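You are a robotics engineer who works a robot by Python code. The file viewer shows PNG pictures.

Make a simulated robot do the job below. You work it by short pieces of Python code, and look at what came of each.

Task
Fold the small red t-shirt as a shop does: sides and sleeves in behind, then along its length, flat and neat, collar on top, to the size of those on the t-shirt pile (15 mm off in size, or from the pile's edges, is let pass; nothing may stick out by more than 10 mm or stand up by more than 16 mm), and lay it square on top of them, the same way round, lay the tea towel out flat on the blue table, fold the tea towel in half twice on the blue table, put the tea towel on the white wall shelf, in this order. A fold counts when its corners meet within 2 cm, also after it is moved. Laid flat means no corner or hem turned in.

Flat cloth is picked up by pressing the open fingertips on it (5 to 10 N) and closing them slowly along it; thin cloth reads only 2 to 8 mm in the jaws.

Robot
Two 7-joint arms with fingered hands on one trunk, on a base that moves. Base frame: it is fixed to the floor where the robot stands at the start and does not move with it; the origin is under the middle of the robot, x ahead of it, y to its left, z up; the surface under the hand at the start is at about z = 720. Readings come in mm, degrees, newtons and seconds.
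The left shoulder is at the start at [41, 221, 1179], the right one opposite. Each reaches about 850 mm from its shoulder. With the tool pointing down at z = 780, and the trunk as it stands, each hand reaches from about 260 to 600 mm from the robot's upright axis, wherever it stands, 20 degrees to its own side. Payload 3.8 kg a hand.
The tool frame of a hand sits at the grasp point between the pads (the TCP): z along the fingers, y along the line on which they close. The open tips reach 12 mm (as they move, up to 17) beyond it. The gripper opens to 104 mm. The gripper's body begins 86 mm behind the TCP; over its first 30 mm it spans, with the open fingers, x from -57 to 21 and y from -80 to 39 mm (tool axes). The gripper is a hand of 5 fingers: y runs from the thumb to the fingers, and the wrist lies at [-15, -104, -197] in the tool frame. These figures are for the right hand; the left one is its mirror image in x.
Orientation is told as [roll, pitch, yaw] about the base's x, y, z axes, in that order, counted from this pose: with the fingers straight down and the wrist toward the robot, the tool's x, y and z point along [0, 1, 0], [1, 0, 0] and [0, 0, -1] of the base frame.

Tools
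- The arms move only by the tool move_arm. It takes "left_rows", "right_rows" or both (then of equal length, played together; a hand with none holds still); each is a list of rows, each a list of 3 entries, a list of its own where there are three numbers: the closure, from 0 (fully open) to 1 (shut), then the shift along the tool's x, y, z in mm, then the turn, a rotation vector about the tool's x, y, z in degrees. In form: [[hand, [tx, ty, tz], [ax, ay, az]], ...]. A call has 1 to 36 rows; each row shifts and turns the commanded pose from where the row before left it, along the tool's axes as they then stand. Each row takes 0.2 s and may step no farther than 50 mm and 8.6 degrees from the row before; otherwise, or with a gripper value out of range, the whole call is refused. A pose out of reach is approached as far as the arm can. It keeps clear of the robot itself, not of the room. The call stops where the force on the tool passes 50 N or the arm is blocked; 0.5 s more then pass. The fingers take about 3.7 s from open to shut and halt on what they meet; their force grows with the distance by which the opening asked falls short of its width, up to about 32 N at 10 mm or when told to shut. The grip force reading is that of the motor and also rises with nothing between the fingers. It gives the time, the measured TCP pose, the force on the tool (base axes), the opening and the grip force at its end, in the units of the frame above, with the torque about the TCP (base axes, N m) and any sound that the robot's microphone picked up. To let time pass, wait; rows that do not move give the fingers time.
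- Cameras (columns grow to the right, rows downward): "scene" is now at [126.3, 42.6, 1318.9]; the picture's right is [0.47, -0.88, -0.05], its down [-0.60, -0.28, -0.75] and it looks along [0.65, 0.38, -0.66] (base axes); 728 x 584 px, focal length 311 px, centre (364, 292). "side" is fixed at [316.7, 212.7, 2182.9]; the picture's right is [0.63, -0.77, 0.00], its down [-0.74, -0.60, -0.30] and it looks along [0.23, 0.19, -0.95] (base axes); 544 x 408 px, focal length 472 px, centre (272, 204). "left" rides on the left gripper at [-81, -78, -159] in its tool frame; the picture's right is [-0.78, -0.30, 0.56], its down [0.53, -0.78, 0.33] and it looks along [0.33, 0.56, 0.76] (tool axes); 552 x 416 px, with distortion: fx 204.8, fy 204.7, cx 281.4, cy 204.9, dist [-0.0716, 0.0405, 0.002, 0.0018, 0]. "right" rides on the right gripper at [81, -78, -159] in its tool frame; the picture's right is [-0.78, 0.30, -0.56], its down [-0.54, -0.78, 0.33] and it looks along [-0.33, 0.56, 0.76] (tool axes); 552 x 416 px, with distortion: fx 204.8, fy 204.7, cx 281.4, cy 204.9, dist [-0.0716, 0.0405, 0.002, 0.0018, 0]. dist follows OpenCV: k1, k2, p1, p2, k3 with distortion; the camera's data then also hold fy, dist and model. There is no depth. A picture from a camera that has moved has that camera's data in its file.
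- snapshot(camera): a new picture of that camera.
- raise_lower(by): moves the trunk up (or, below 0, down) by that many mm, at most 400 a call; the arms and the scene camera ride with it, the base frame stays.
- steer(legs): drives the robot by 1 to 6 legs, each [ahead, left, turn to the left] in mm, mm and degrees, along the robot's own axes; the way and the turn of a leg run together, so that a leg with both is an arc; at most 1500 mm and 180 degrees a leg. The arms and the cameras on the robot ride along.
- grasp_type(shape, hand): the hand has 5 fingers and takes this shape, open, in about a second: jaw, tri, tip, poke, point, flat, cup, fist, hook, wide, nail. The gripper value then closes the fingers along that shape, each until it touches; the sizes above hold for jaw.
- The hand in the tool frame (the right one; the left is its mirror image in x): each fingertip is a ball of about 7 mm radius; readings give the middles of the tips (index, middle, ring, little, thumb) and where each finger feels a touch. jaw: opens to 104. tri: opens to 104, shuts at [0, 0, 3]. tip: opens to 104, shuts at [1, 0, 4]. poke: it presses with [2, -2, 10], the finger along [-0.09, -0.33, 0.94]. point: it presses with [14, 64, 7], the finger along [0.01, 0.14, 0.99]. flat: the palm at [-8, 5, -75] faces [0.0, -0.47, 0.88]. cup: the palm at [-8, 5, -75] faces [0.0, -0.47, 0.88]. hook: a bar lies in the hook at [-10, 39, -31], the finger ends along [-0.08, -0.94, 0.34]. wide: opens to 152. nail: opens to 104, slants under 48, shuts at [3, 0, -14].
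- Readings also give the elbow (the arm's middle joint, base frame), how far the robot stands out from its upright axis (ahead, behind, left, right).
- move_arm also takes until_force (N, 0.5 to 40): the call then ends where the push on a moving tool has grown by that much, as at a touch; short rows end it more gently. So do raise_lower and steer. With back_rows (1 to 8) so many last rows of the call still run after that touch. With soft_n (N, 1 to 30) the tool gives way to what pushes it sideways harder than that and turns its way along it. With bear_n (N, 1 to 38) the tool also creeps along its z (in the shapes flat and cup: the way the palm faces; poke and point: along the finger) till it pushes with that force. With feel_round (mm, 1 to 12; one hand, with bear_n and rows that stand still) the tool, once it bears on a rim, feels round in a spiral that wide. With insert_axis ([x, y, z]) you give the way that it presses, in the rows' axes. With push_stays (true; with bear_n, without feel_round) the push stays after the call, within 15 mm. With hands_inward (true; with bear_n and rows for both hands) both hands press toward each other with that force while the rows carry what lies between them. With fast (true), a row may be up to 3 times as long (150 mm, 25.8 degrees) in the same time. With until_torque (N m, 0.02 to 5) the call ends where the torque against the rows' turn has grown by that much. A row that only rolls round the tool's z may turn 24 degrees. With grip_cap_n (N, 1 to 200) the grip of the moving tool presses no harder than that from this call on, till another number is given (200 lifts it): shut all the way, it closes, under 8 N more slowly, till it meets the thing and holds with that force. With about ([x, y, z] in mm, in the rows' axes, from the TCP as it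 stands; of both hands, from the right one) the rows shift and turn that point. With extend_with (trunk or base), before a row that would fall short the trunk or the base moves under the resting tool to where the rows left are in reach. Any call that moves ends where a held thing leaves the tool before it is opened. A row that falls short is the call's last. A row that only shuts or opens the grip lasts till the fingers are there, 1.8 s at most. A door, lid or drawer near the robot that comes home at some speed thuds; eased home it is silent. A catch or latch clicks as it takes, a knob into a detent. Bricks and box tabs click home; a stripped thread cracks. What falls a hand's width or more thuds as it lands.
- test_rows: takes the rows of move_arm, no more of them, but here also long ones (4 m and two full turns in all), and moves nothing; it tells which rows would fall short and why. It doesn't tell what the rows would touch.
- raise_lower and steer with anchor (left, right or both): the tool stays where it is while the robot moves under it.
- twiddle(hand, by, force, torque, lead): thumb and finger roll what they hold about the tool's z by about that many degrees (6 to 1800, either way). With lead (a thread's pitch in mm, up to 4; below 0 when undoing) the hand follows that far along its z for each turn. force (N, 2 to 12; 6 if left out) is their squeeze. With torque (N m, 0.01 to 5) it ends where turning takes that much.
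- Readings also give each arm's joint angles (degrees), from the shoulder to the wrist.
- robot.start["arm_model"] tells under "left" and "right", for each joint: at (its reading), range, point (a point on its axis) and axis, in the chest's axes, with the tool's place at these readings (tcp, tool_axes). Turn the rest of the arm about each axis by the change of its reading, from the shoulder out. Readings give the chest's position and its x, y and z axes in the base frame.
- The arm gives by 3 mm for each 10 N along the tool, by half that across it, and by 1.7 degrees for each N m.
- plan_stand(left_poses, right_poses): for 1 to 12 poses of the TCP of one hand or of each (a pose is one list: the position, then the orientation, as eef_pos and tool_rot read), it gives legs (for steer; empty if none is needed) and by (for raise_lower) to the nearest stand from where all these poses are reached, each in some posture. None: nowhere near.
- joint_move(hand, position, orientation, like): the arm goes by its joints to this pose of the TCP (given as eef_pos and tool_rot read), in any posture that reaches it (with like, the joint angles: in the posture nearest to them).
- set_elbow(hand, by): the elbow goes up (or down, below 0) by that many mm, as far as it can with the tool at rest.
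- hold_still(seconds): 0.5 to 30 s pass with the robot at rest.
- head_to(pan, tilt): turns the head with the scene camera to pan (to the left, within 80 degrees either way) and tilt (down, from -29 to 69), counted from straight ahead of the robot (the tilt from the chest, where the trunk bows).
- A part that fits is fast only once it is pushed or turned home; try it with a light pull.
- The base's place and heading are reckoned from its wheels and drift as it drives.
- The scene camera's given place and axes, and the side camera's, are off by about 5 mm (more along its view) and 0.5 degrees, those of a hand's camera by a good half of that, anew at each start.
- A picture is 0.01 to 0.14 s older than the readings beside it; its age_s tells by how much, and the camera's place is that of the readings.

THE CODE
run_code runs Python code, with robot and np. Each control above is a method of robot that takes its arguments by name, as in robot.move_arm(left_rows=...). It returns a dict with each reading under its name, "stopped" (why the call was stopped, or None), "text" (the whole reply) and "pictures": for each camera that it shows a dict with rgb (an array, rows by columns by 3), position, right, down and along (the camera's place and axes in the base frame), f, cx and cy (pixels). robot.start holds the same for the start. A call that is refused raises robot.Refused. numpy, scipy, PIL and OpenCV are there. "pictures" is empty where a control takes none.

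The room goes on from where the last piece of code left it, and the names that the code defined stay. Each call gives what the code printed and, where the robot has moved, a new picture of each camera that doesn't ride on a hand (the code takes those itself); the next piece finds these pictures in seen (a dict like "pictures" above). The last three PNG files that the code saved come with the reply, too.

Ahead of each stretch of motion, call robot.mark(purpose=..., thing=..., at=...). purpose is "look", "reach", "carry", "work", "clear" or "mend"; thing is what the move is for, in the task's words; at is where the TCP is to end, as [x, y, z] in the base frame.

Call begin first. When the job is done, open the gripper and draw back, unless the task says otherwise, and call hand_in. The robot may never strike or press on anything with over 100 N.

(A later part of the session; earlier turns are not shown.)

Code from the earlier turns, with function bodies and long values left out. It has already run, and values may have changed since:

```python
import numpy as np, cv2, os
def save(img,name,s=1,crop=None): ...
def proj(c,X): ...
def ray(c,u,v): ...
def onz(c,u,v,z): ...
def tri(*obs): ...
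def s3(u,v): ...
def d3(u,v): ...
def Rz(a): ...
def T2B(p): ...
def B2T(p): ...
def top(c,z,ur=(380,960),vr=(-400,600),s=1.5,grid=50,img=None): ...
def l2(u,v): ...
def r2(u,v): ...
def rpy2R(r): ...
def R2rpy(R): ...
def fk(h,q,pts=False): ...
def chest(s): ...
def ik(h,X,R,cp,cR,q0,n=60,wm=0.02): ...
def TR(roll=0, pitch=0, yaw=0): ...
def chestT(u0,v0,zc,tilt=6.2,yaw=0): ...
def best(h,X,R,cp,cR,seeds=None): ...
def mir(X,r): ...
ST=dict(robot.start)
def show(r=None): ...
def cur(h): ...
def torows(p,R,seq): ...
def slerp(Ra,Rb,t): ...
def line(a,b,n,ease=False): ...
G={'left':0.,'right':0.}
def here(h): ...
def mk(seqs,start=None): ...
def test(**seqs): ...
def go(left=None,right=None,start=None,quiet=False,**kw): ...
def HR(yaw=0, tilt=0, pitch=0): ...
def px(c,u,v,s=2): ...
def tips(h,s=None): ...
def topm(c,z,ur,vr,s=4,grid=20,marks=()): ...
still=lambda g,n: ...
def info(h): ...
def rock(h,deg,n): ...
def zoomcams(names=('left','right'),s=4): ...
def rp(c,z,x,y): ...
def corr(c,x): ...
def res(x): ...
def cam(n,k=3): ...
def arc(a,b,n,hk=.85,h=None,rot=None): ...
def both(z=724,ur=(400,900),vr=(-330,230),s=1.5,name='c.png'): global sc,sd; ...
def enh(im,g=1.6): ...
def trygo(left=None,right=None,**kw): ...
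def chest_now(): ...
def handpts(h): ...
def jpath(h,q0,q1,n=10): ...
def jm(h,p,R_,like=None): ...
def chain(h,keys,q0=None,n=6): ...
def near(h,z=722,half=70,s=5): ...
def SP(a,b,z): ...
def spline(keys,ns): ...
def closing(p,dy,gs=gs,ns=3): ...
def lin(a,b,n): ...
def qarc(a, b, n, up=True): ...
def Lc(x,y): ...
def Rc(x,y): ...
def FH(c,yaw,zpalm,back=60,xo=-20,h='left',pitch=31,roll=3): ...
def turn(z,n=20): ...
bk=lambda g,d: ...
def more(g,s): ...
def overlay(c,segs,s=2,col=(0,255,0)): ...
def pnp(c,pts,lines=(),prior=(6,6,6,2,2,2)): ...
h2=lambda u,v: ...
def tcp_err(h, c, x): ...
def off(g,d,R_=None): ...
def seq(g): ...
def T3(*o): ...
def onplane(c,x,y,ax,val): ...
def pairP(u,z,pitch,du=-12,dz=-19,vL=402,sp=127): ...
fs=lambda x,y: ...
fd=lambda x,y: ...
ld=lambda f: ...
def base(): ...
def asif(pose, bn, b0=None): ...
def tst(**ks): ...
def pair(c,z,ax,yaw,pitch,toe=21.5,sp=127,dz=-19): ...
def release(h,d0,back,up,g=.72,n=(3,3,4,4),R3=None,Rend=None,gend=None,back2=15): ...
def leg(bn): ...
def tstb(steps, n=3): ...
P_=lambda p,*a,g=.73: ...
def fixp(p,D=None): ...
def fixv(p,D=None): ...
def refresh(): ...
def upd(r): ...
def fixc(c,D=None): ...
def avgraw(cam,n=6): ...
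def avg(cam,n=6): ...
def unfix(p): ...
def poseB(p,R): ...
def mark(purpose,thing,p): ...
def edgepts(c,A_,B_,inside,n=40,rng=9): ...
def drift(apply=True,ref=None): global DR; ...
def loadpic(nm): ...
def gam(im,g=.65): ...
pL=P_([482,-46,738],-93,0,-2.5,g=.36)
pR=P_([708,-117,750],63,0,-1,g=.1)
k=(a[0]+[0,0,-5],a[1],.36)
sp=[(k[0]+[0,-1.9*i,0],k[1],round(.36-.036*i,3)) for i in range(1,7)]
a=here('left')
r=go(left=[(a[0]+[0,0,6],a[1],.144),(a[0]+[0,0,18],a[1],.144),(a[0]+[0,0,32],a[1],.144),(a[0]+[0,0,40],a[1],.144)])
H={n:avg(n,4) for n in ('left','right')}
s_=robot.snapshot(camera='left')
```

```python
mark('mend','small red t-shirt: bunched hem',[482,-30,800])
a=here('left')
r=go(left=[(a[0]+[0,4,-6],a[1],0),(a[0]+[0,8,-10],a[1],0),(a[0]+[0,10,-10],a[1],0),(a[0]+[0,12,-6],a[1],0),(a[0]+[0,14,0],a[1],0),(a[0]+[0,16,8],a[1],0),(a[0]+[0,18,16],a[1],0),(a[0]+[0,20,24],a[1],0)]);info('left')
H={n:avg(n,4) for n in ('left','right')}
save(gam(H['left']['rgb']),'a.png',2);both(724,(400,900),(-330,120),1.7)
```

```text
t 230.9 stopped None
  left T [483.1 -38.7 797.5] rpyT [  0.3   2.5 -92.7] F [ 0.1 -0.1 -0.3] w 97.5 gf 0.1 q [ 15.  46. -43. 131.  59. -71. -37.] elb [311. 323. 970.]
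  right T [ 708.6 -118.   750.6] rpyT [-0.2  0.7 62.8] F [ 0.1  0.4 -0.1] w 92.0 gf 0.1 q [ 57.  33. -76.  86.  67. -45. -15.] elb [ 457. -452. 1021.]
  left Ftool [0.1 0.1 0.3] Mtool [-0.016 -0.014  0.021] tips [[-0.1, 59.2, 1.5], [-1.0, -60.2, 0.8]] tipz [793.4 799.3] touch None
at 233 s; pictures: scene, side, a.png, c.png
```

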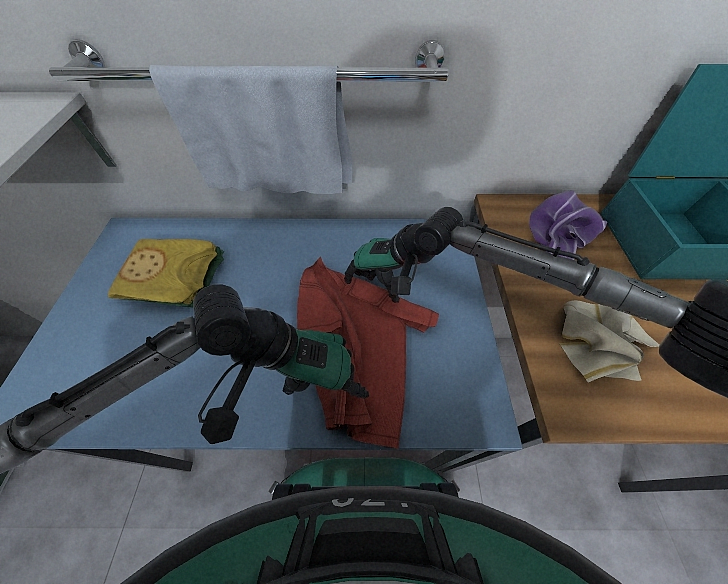

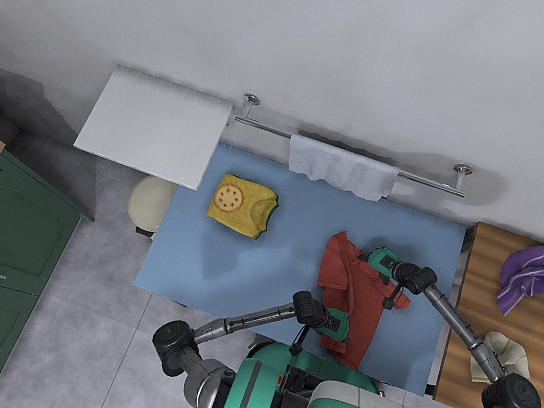

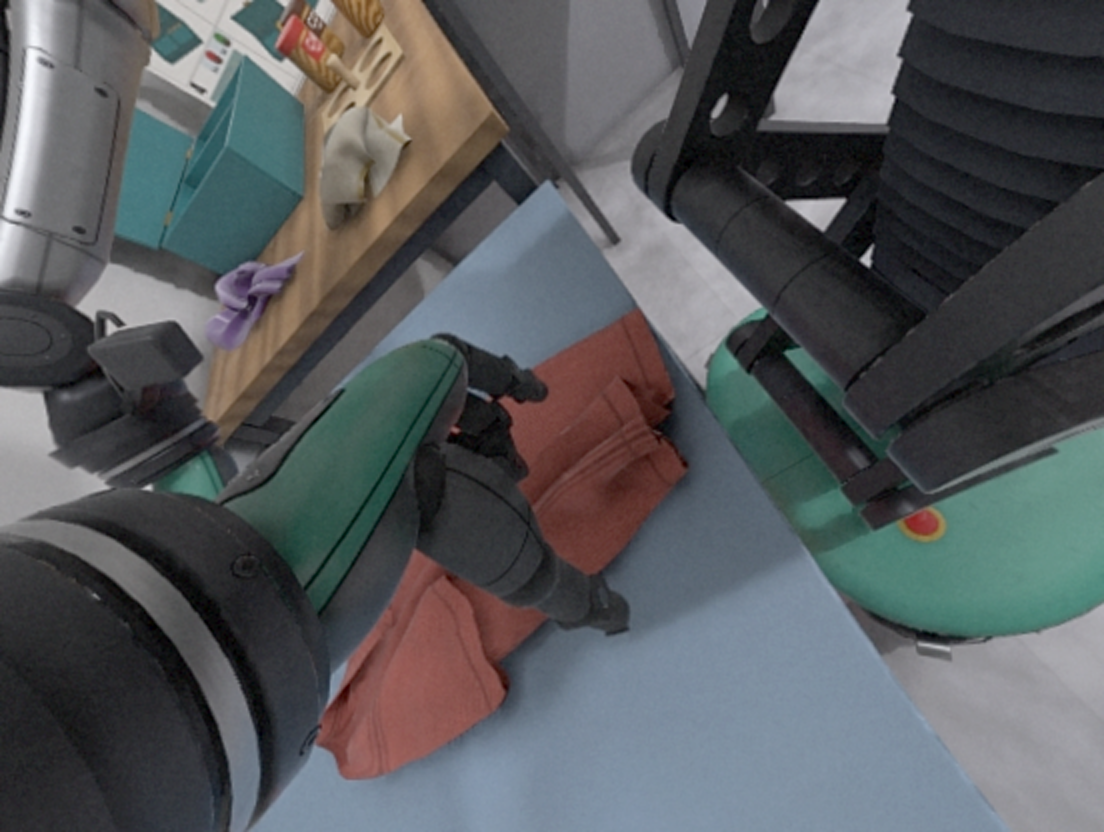

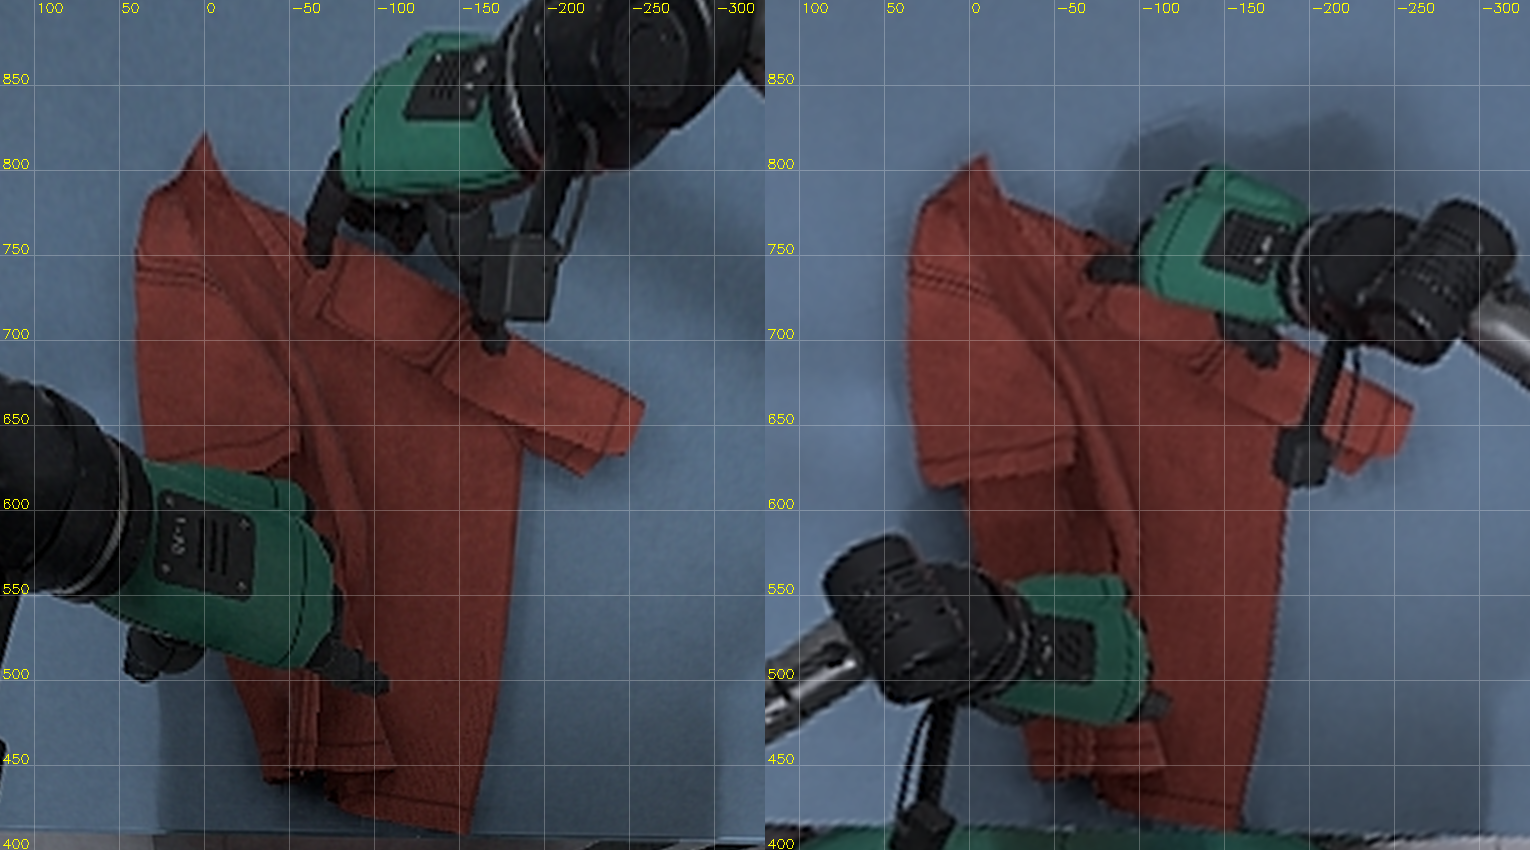

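```python
pL=P_([464,-41,750],-92,0,14,g=1);pR=P_([440,-143,748],86,0,14,g=1)
sL=spline([here('left'),P_([474,-30,790],-92,0,8,g=.6),P_([466,-38,765],-92,0,13,g=1),pL],[6,5,3])
sR=spline([here('right'),P_([670,-150,790],68,0,4,g=.3),P_([470,-160,775],84,0,12,g=1),pR],[3,8,3])
print(tst(left=[pL,off(pL,[-4,68,-18])],right=[pR,off(pR,[2,-33,-18])]))
r=trygo(sL,sR)
if r:
    H={n:avg(n,4) for n in ('left','right')}
    save(np.hstack([near('left',728),near('right',724)]),'a.png');save(gam(H['left']['rgb']),'b.png',4,(190,120,420,330));info('left');info('right')
```

```text
every row is in reach
t 238.4 stopped None
  left T [463.8 -40.9 750.1] rpyT [ -0.1 -13.9 -92.3] F [ 0.2 -0.4  0.2] w 0.0 gf 31.8 q [  2.  51. -39. 123.  78. -50. -62.] elb [264. 342. 982.]
  right T [ 439.6 -142.8  748.7] rpyT [  0.3 -14.   85.7] F [-0.   0.2  0.2] w 0.0 gf 2.9 q [ 35.  65. -82. 127.  71. -23. -40.] elb [ 326. -568. 1050.]
  left Ftool [ 0.2  0.4 -0.1] Mtool [ 0.028 -0.027  0.014] tips [[-2.1, 1.9, 3.1], [0.9, -6.8, 3.6]] tipz [747.6 745. ] touch None
  right Ftool [ 0.   0.3 -0.1] Mtool [ 0.051  0.006 -0.009] tips [[2.8, 3.1, 3.7], [-0.2, -6.9, 2.8]] tipz [745.9 744.3] touch None
at 238 s; pictures: scene, side, a.png, b.png
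```

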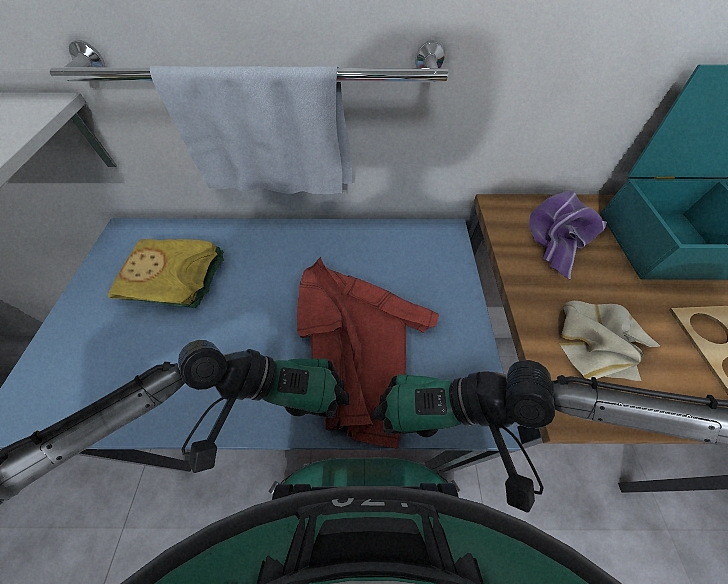

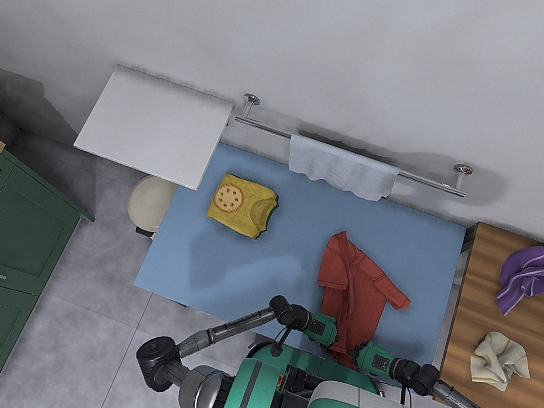

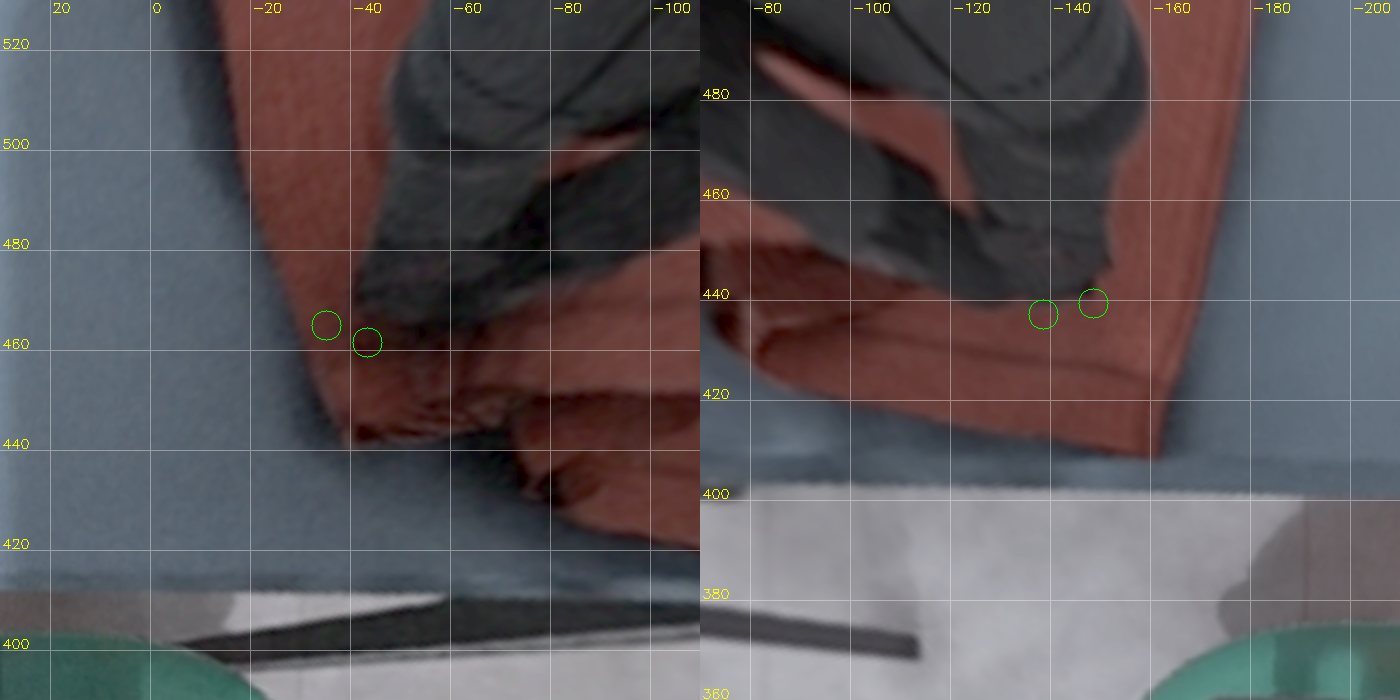

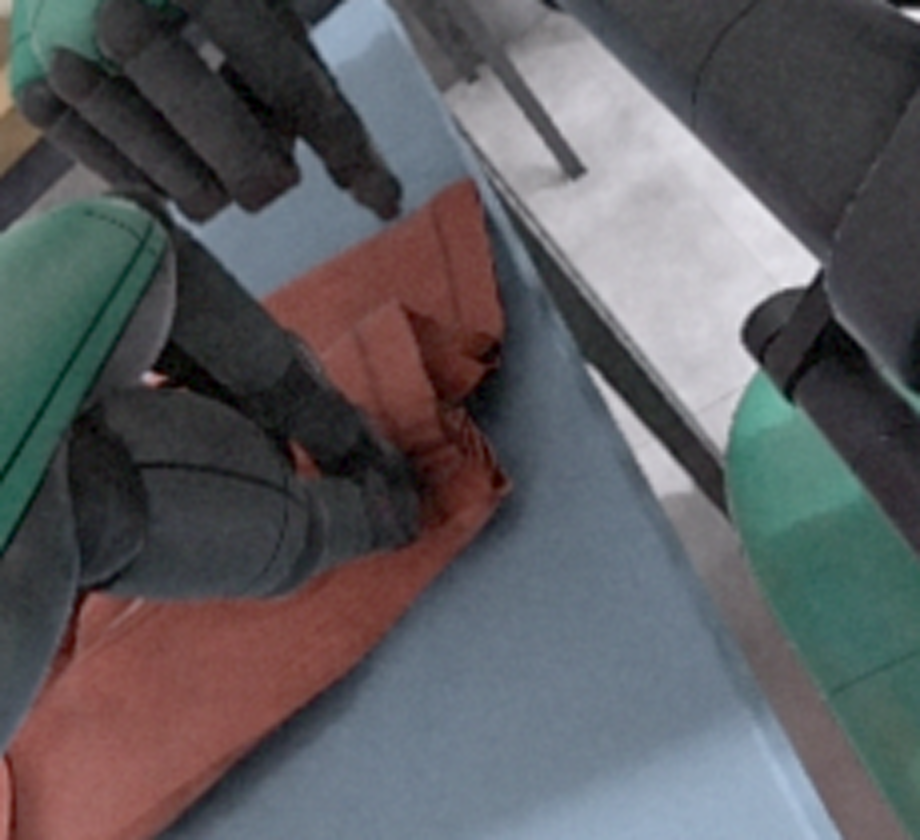

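```python
a=here('left');b=here('right')
kL=(np.array([464.,-44,736]),a[1],1);kR=(np.array([440.,-146,731]),b[1],1)
r=go(lin(a,kL,3),lin(b,kR,3),quiet=True)
a=here('left');b=here('right')
eL=(a[0]+[-8,66,0],a[1],1);eR=(b[0]+[6,-30,0],b[1],1)
r=go([a]*4+line(a,eL,14,True),[b]*4+line(b,eR,14,True),bear_n=3.5);info('left');info('right')
H={n:avg(n,4) for n in ('left','right')}
save(gam(H['left']['rgb']),'a.png',2);save(gam(H['right']['rgb']),'b.png',2);both(724,(400,900),(-330,120),1.7)
```

```text
t 243.7 stopped None
  left T [455.6  18.4 725.5] rpyT [ -0.1 -13.9 -92.3] F [-0.2 -1.6  5.4] w 0.0 gf 31.7 q [ -5.  59. -34. 119.  91. -46. -76.] elb [ 248.  369. 1015.]
  right T [ 446.1 -174.   720.2] rpyT [  0.2 -13.8  85.6] F [-0.3 -0.1  2.7] w 0.0 gf 31.6 q [ 35.  67. -84. 122.  88. -20. -59.] elb [ 320. -574. 1057.]
  left Ftool [-0.1  2.9 -4.8] Mtool [ 0.053 -0.04   0.011] tips [[-7.3, -22.5, -9.7], [4.9, 16.6, -5.2]] tipz [729.5 734.5] touch [[-9.8, -24.5, -2.4], None, None, None, None]
  right Ftool [ 0.4  0.5 -2.6] Mtool [ 0.158 -0.014  0.018] tips [[6.7, -21.6, -8.7], [-5.2, 12.9, -6.7]] tipz [723.5 729.8] touch [[10.2, -22.1, -0.6], None, None, None, None]
at 246 s; pictures: scene, side, a.png, b.png, c.png
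```

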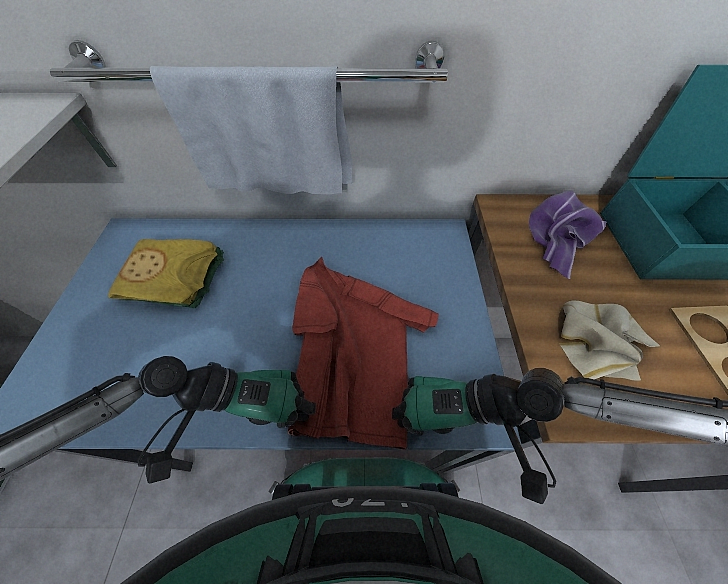

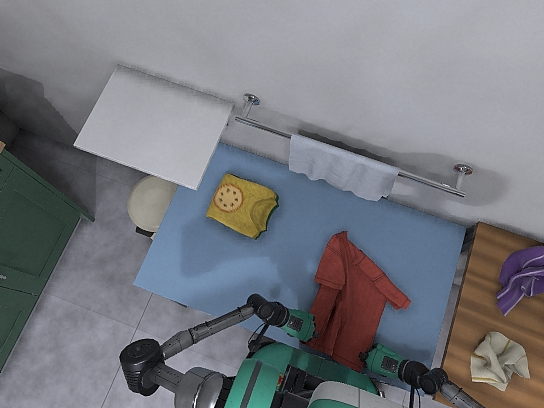

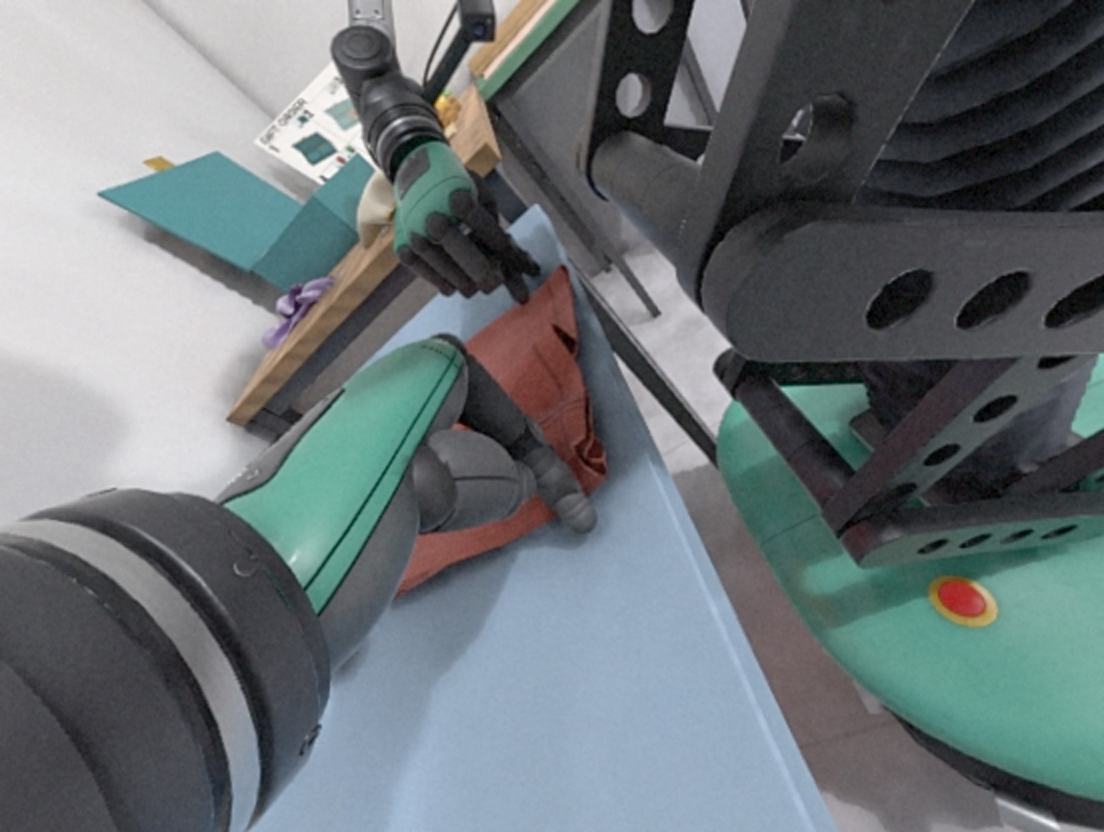

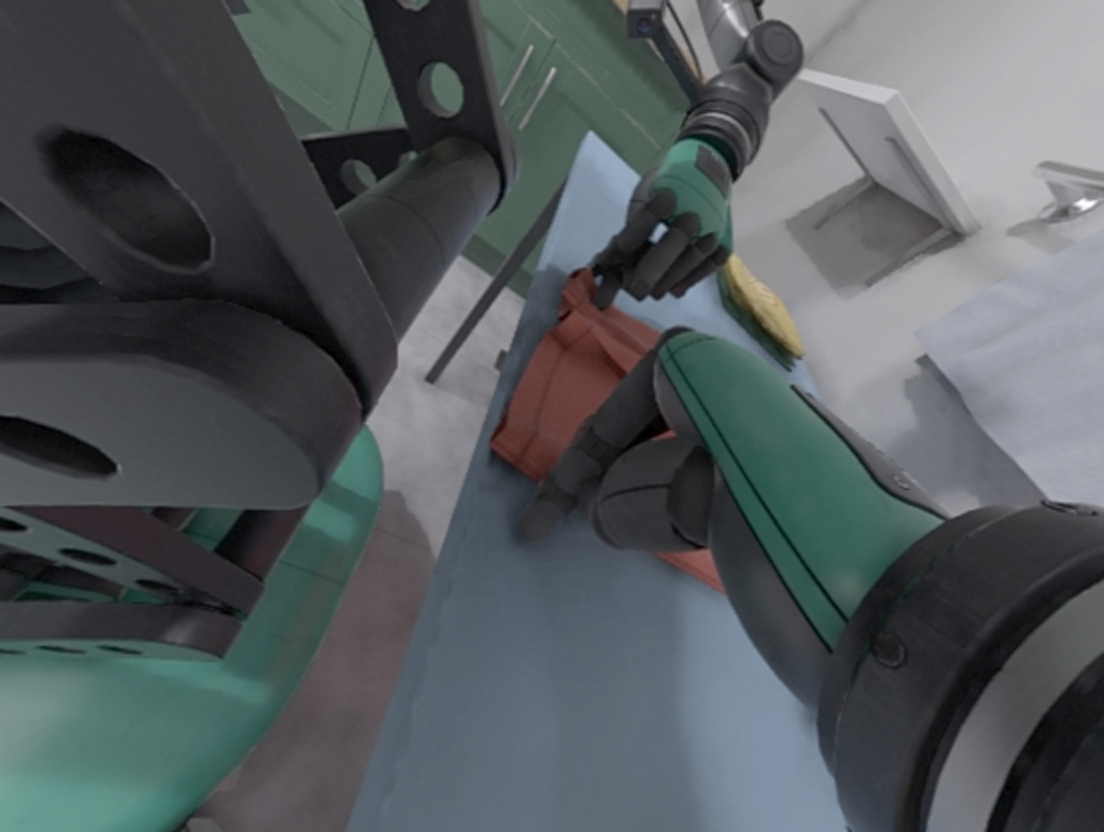

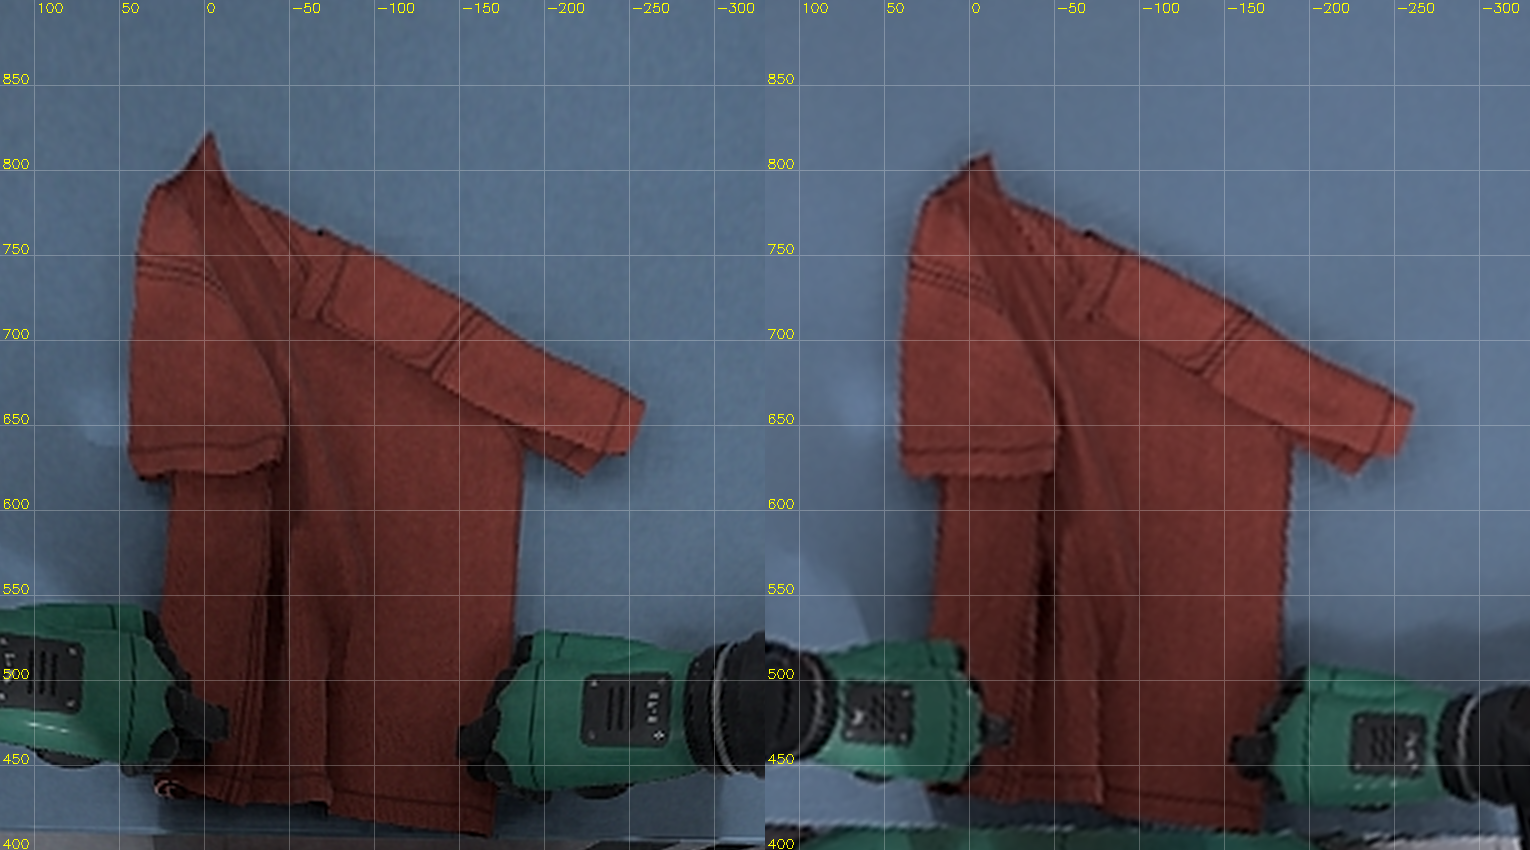

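```python
a=here('left');b=here('right')
r=trygo(spline([a,off(a,[0,1,14]),off(a,[4,10,48])],[2,3]),spline([b,off(b,[0,-1,14]),off(b,[4,-6,50])],[2,3]),quiet=True)
for h in ('left','right'):
    r=upd(robot.grasp_type(shape='poke',hand=h));G[h]=0.;print(r[h+'_fingertips'],r[h+'_grip_width'])
show()
H={n:avg(n,4) for n in ('left','right')}
save(gam(H['left']['rgb']),'a.png',2);save(gam(H['right']['rgb']),'b.png',2);both(724,(400,900),(-330,120),1.7)
```

```text
[[-3.0, -0.5, 3.6], [10.2, -3.3, -43.1], [25.1, -7.1, -51.1], [37.2, -8.5, -56.4], [-13.5, -0.5, -36.0]] 0.0
[[2.1, 6.3, 4.8], [-9.3, -4.0, -42.5], [-25.0, -7.5, -51.5], [-38.3, -8.4, -57.2], [9.8, 0.6, -40.0]] 0.0
t 251.5 stopped None
  left T [459.   28.5 770.6] rpyT [ -0.1 -13.8 -92.4] F [ 0.3 -0.4  0. ] w 0.0 gf 0.1 q [ -7.  66. -29. 126.  95. -46. -73.] elb [ 252.  388. 1047.]
  right T [ 449.7 -178.9  770.1] rpyT [  0.2 -14.   85.6] F [ 0.3 -0.   0.3] w 0.0 gf 0.0 q [ 37.  73. -81. 130.  87. -24. -53.] elb [ 313. -587. 1084.]
at 252 s; pictures: scene, side, a.png, b.png, c.png
```

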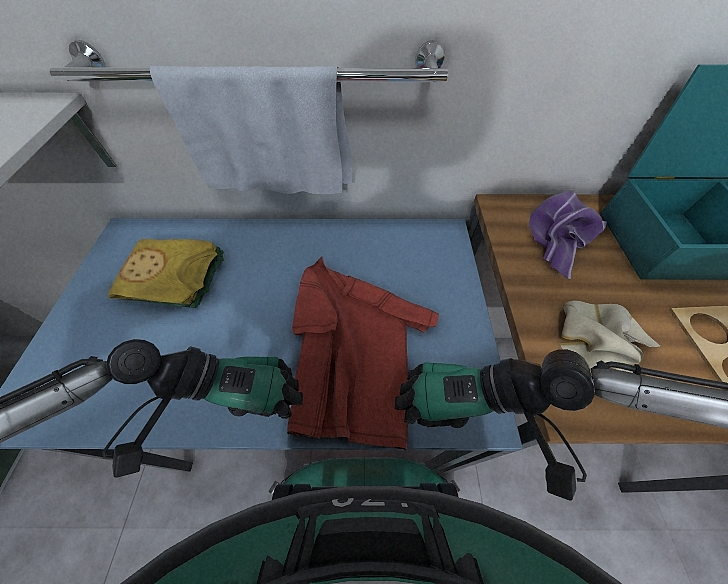

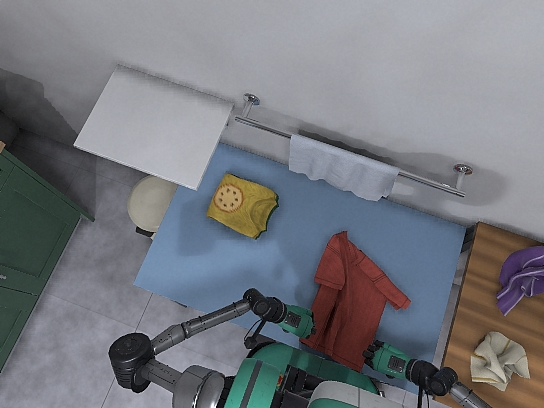

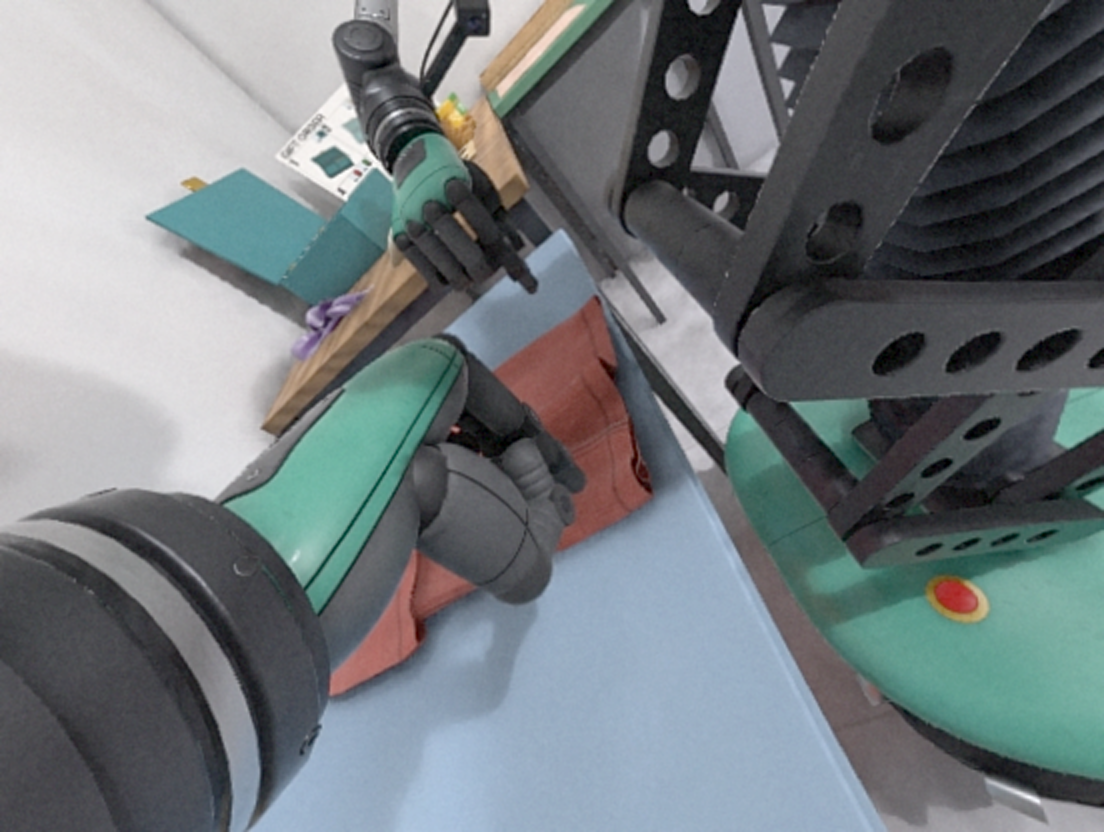

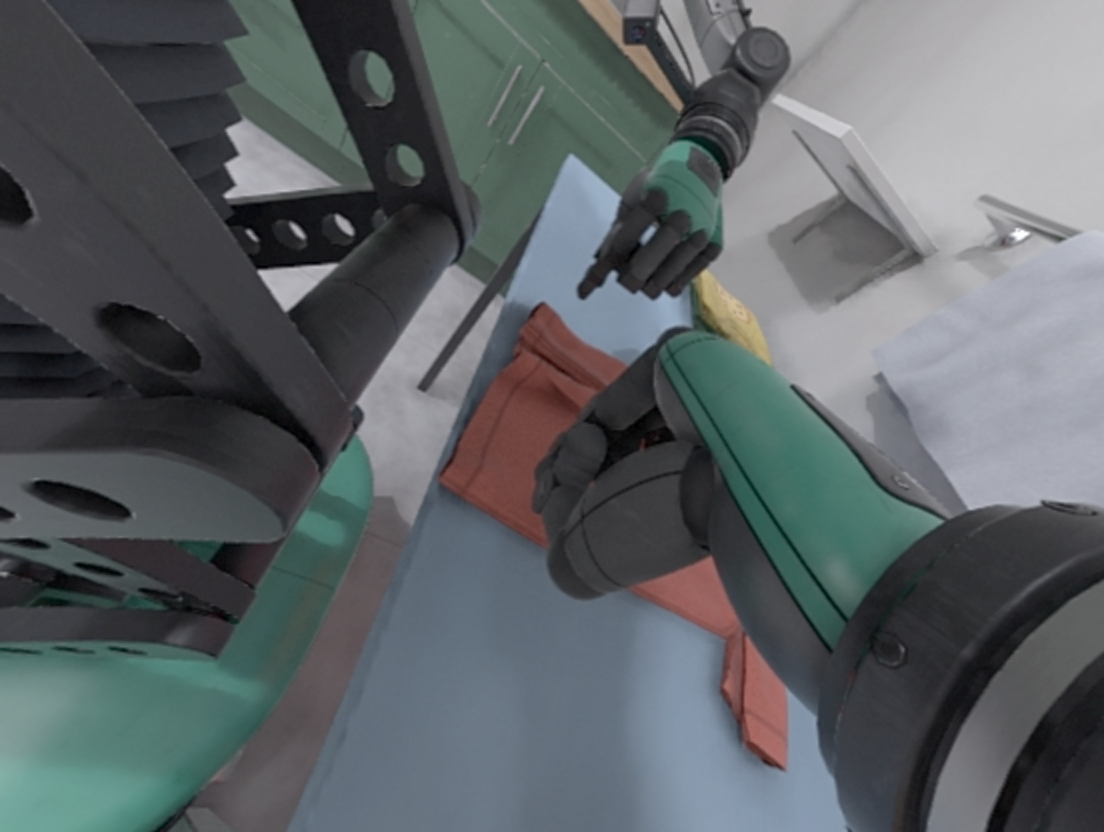

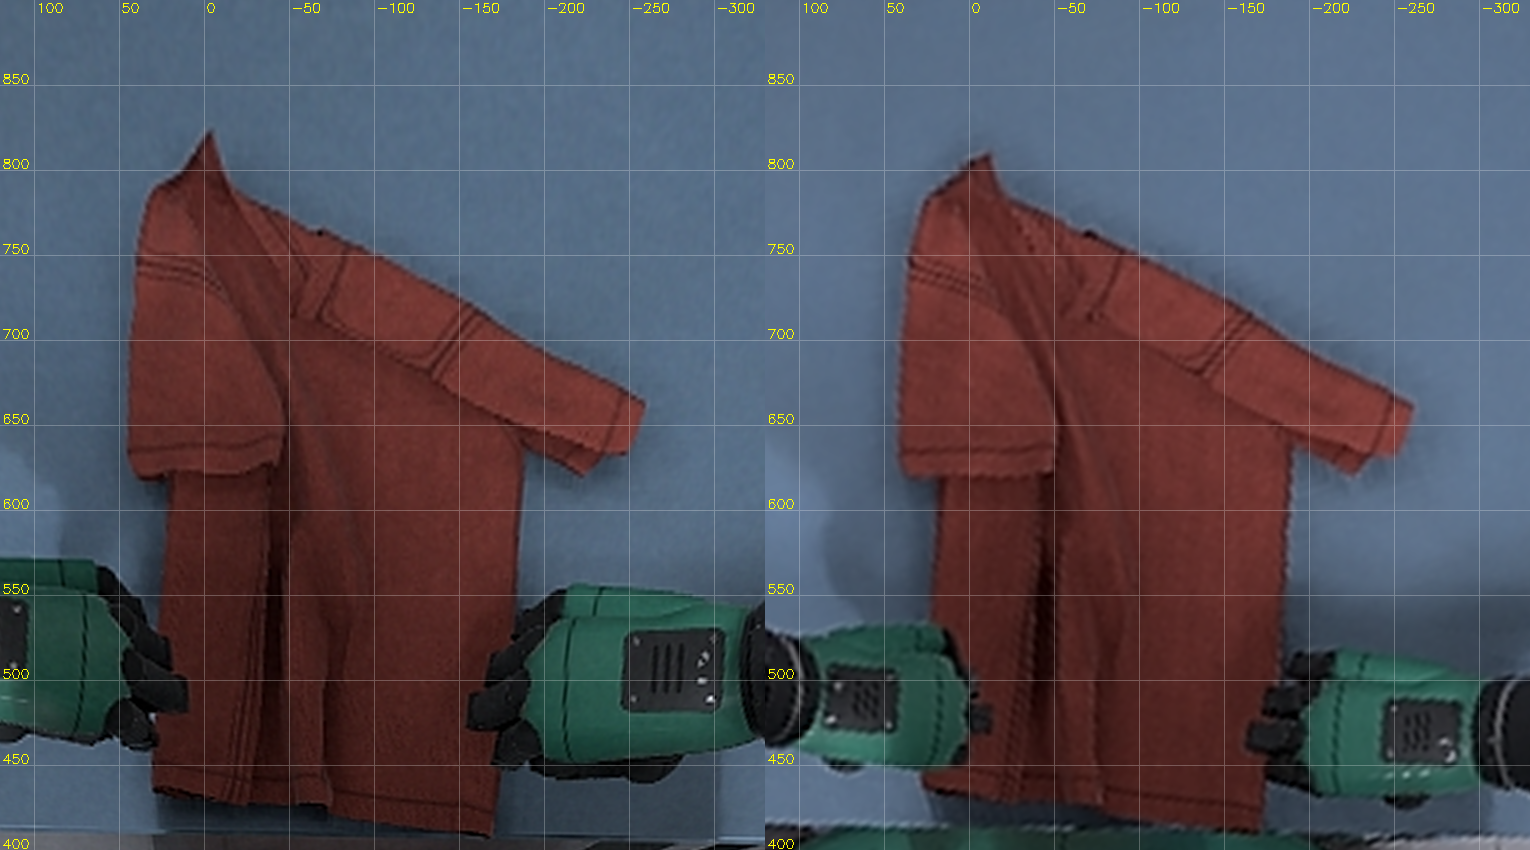

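```python
def PK(h,p,yaw,pitch=18,tilt=0):
    R_=HR(yaw,tilt,pitch);t=np.array(ST[h+'_fingertips'][0]) if ST[h+'_shape']=='poke' else np.array([2 if h=='right' else -2,0,4.])
    return (np.array(p,float)+[0,0,7]-R_@t,R_,0.)    # p: lowest point of the fingertip
sL=spline([here('left'),PK('left',[470,12,745],-92),PK('left',[470,10,729],-92)],[3,2])
sR=spline([here('right'),PK('right',[458,-155,742],86),PK('right',[458,-155,724],86)],[3,2])
r=trygo(sL,sR,quiet=True)
a=here('left');b=here('right')
r=go([a]*4+line(a,off(a,[-3,6,0]),8,True),[b]*4+line(b,off(b,[5,-22,0]),8,True),bear_n=3.5);info('left');info('right')
a=here('left');b=here('right')
r=trygo(spline([a,off(a,[0,0,16]),PK('left',[540,10,760],-88),PK('left',[590,2,745],-85)],[2,3,3]),spline([b,off(b,[0,0,16]),PK('right',[540,-170,755],82),PK('right',[595,-168,738],78)],[2,3,3]))
H={n:avg(n,4) for n in ('left','right')}
save(gam(H['left']['rgb']),'a.png',2);save(gam(H['right']['rgb']),'b.png',2);both(724,(400,900),(-330,120),1.7)
```

```text
t 255.8 stopped None
  left T [471.6  18.  734.3] rpyT [ -0.1 -18.1 -91.9] F [ 0.4 -1.1  3. ] w 0.0 gf 0.0 q [ -5.  58. -31. 116.  98. -48. -82.] elb [ 248.  365. 1009.]
  right T [ 465.3 -185.2  725.7] rpyT [ -0.1 -17.7  86.1] F [-0.6  1.   3.6] w 0.0 gf 0.0 q [ 30.  68. -76. 118. 109. -23. -80.] elb [ 311. -576. 1057.]
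  left Ftool [ 0.4  1.9 -2.5] Mtool [ 0.012 -0.049  0.026] tips [[-2.1, 0.0, 3.0], [-5.6, -2.7, -40.3]] tipz [731.5 771.8] touch None
  right Ftool [ 0.7  2.  -3.2] Mtool [ 0.041 -0.002  0.01 ] tips [[2.3, 0.2, 2.6], [5.9, -2.8, -40.8]] tipz [723.3 763.7] touch None
t 258.1 stopped None
  left T [591.1   3.5 753.7] rpyT [  0.2 -18.1 -85.1] F [ 0.1 -0.4 -0.1] w 0.0 gf 0.0 q [ 14.  46. -33. 103.  94. -55. -72.] elb [309. 324. 969.]
  right T [ 597.2 -169.7  746.6] rpyT [ -0.  -18.2  78.1] F [-0.   0.5  0.3] w 0.0 gf 0.0 q [ 41.  56. -72. 104. 108. -29. -68.] elb [ 364. -544. 1032.]
at 258 s; pictures: scene, side, a.png, b.png, c.png
```

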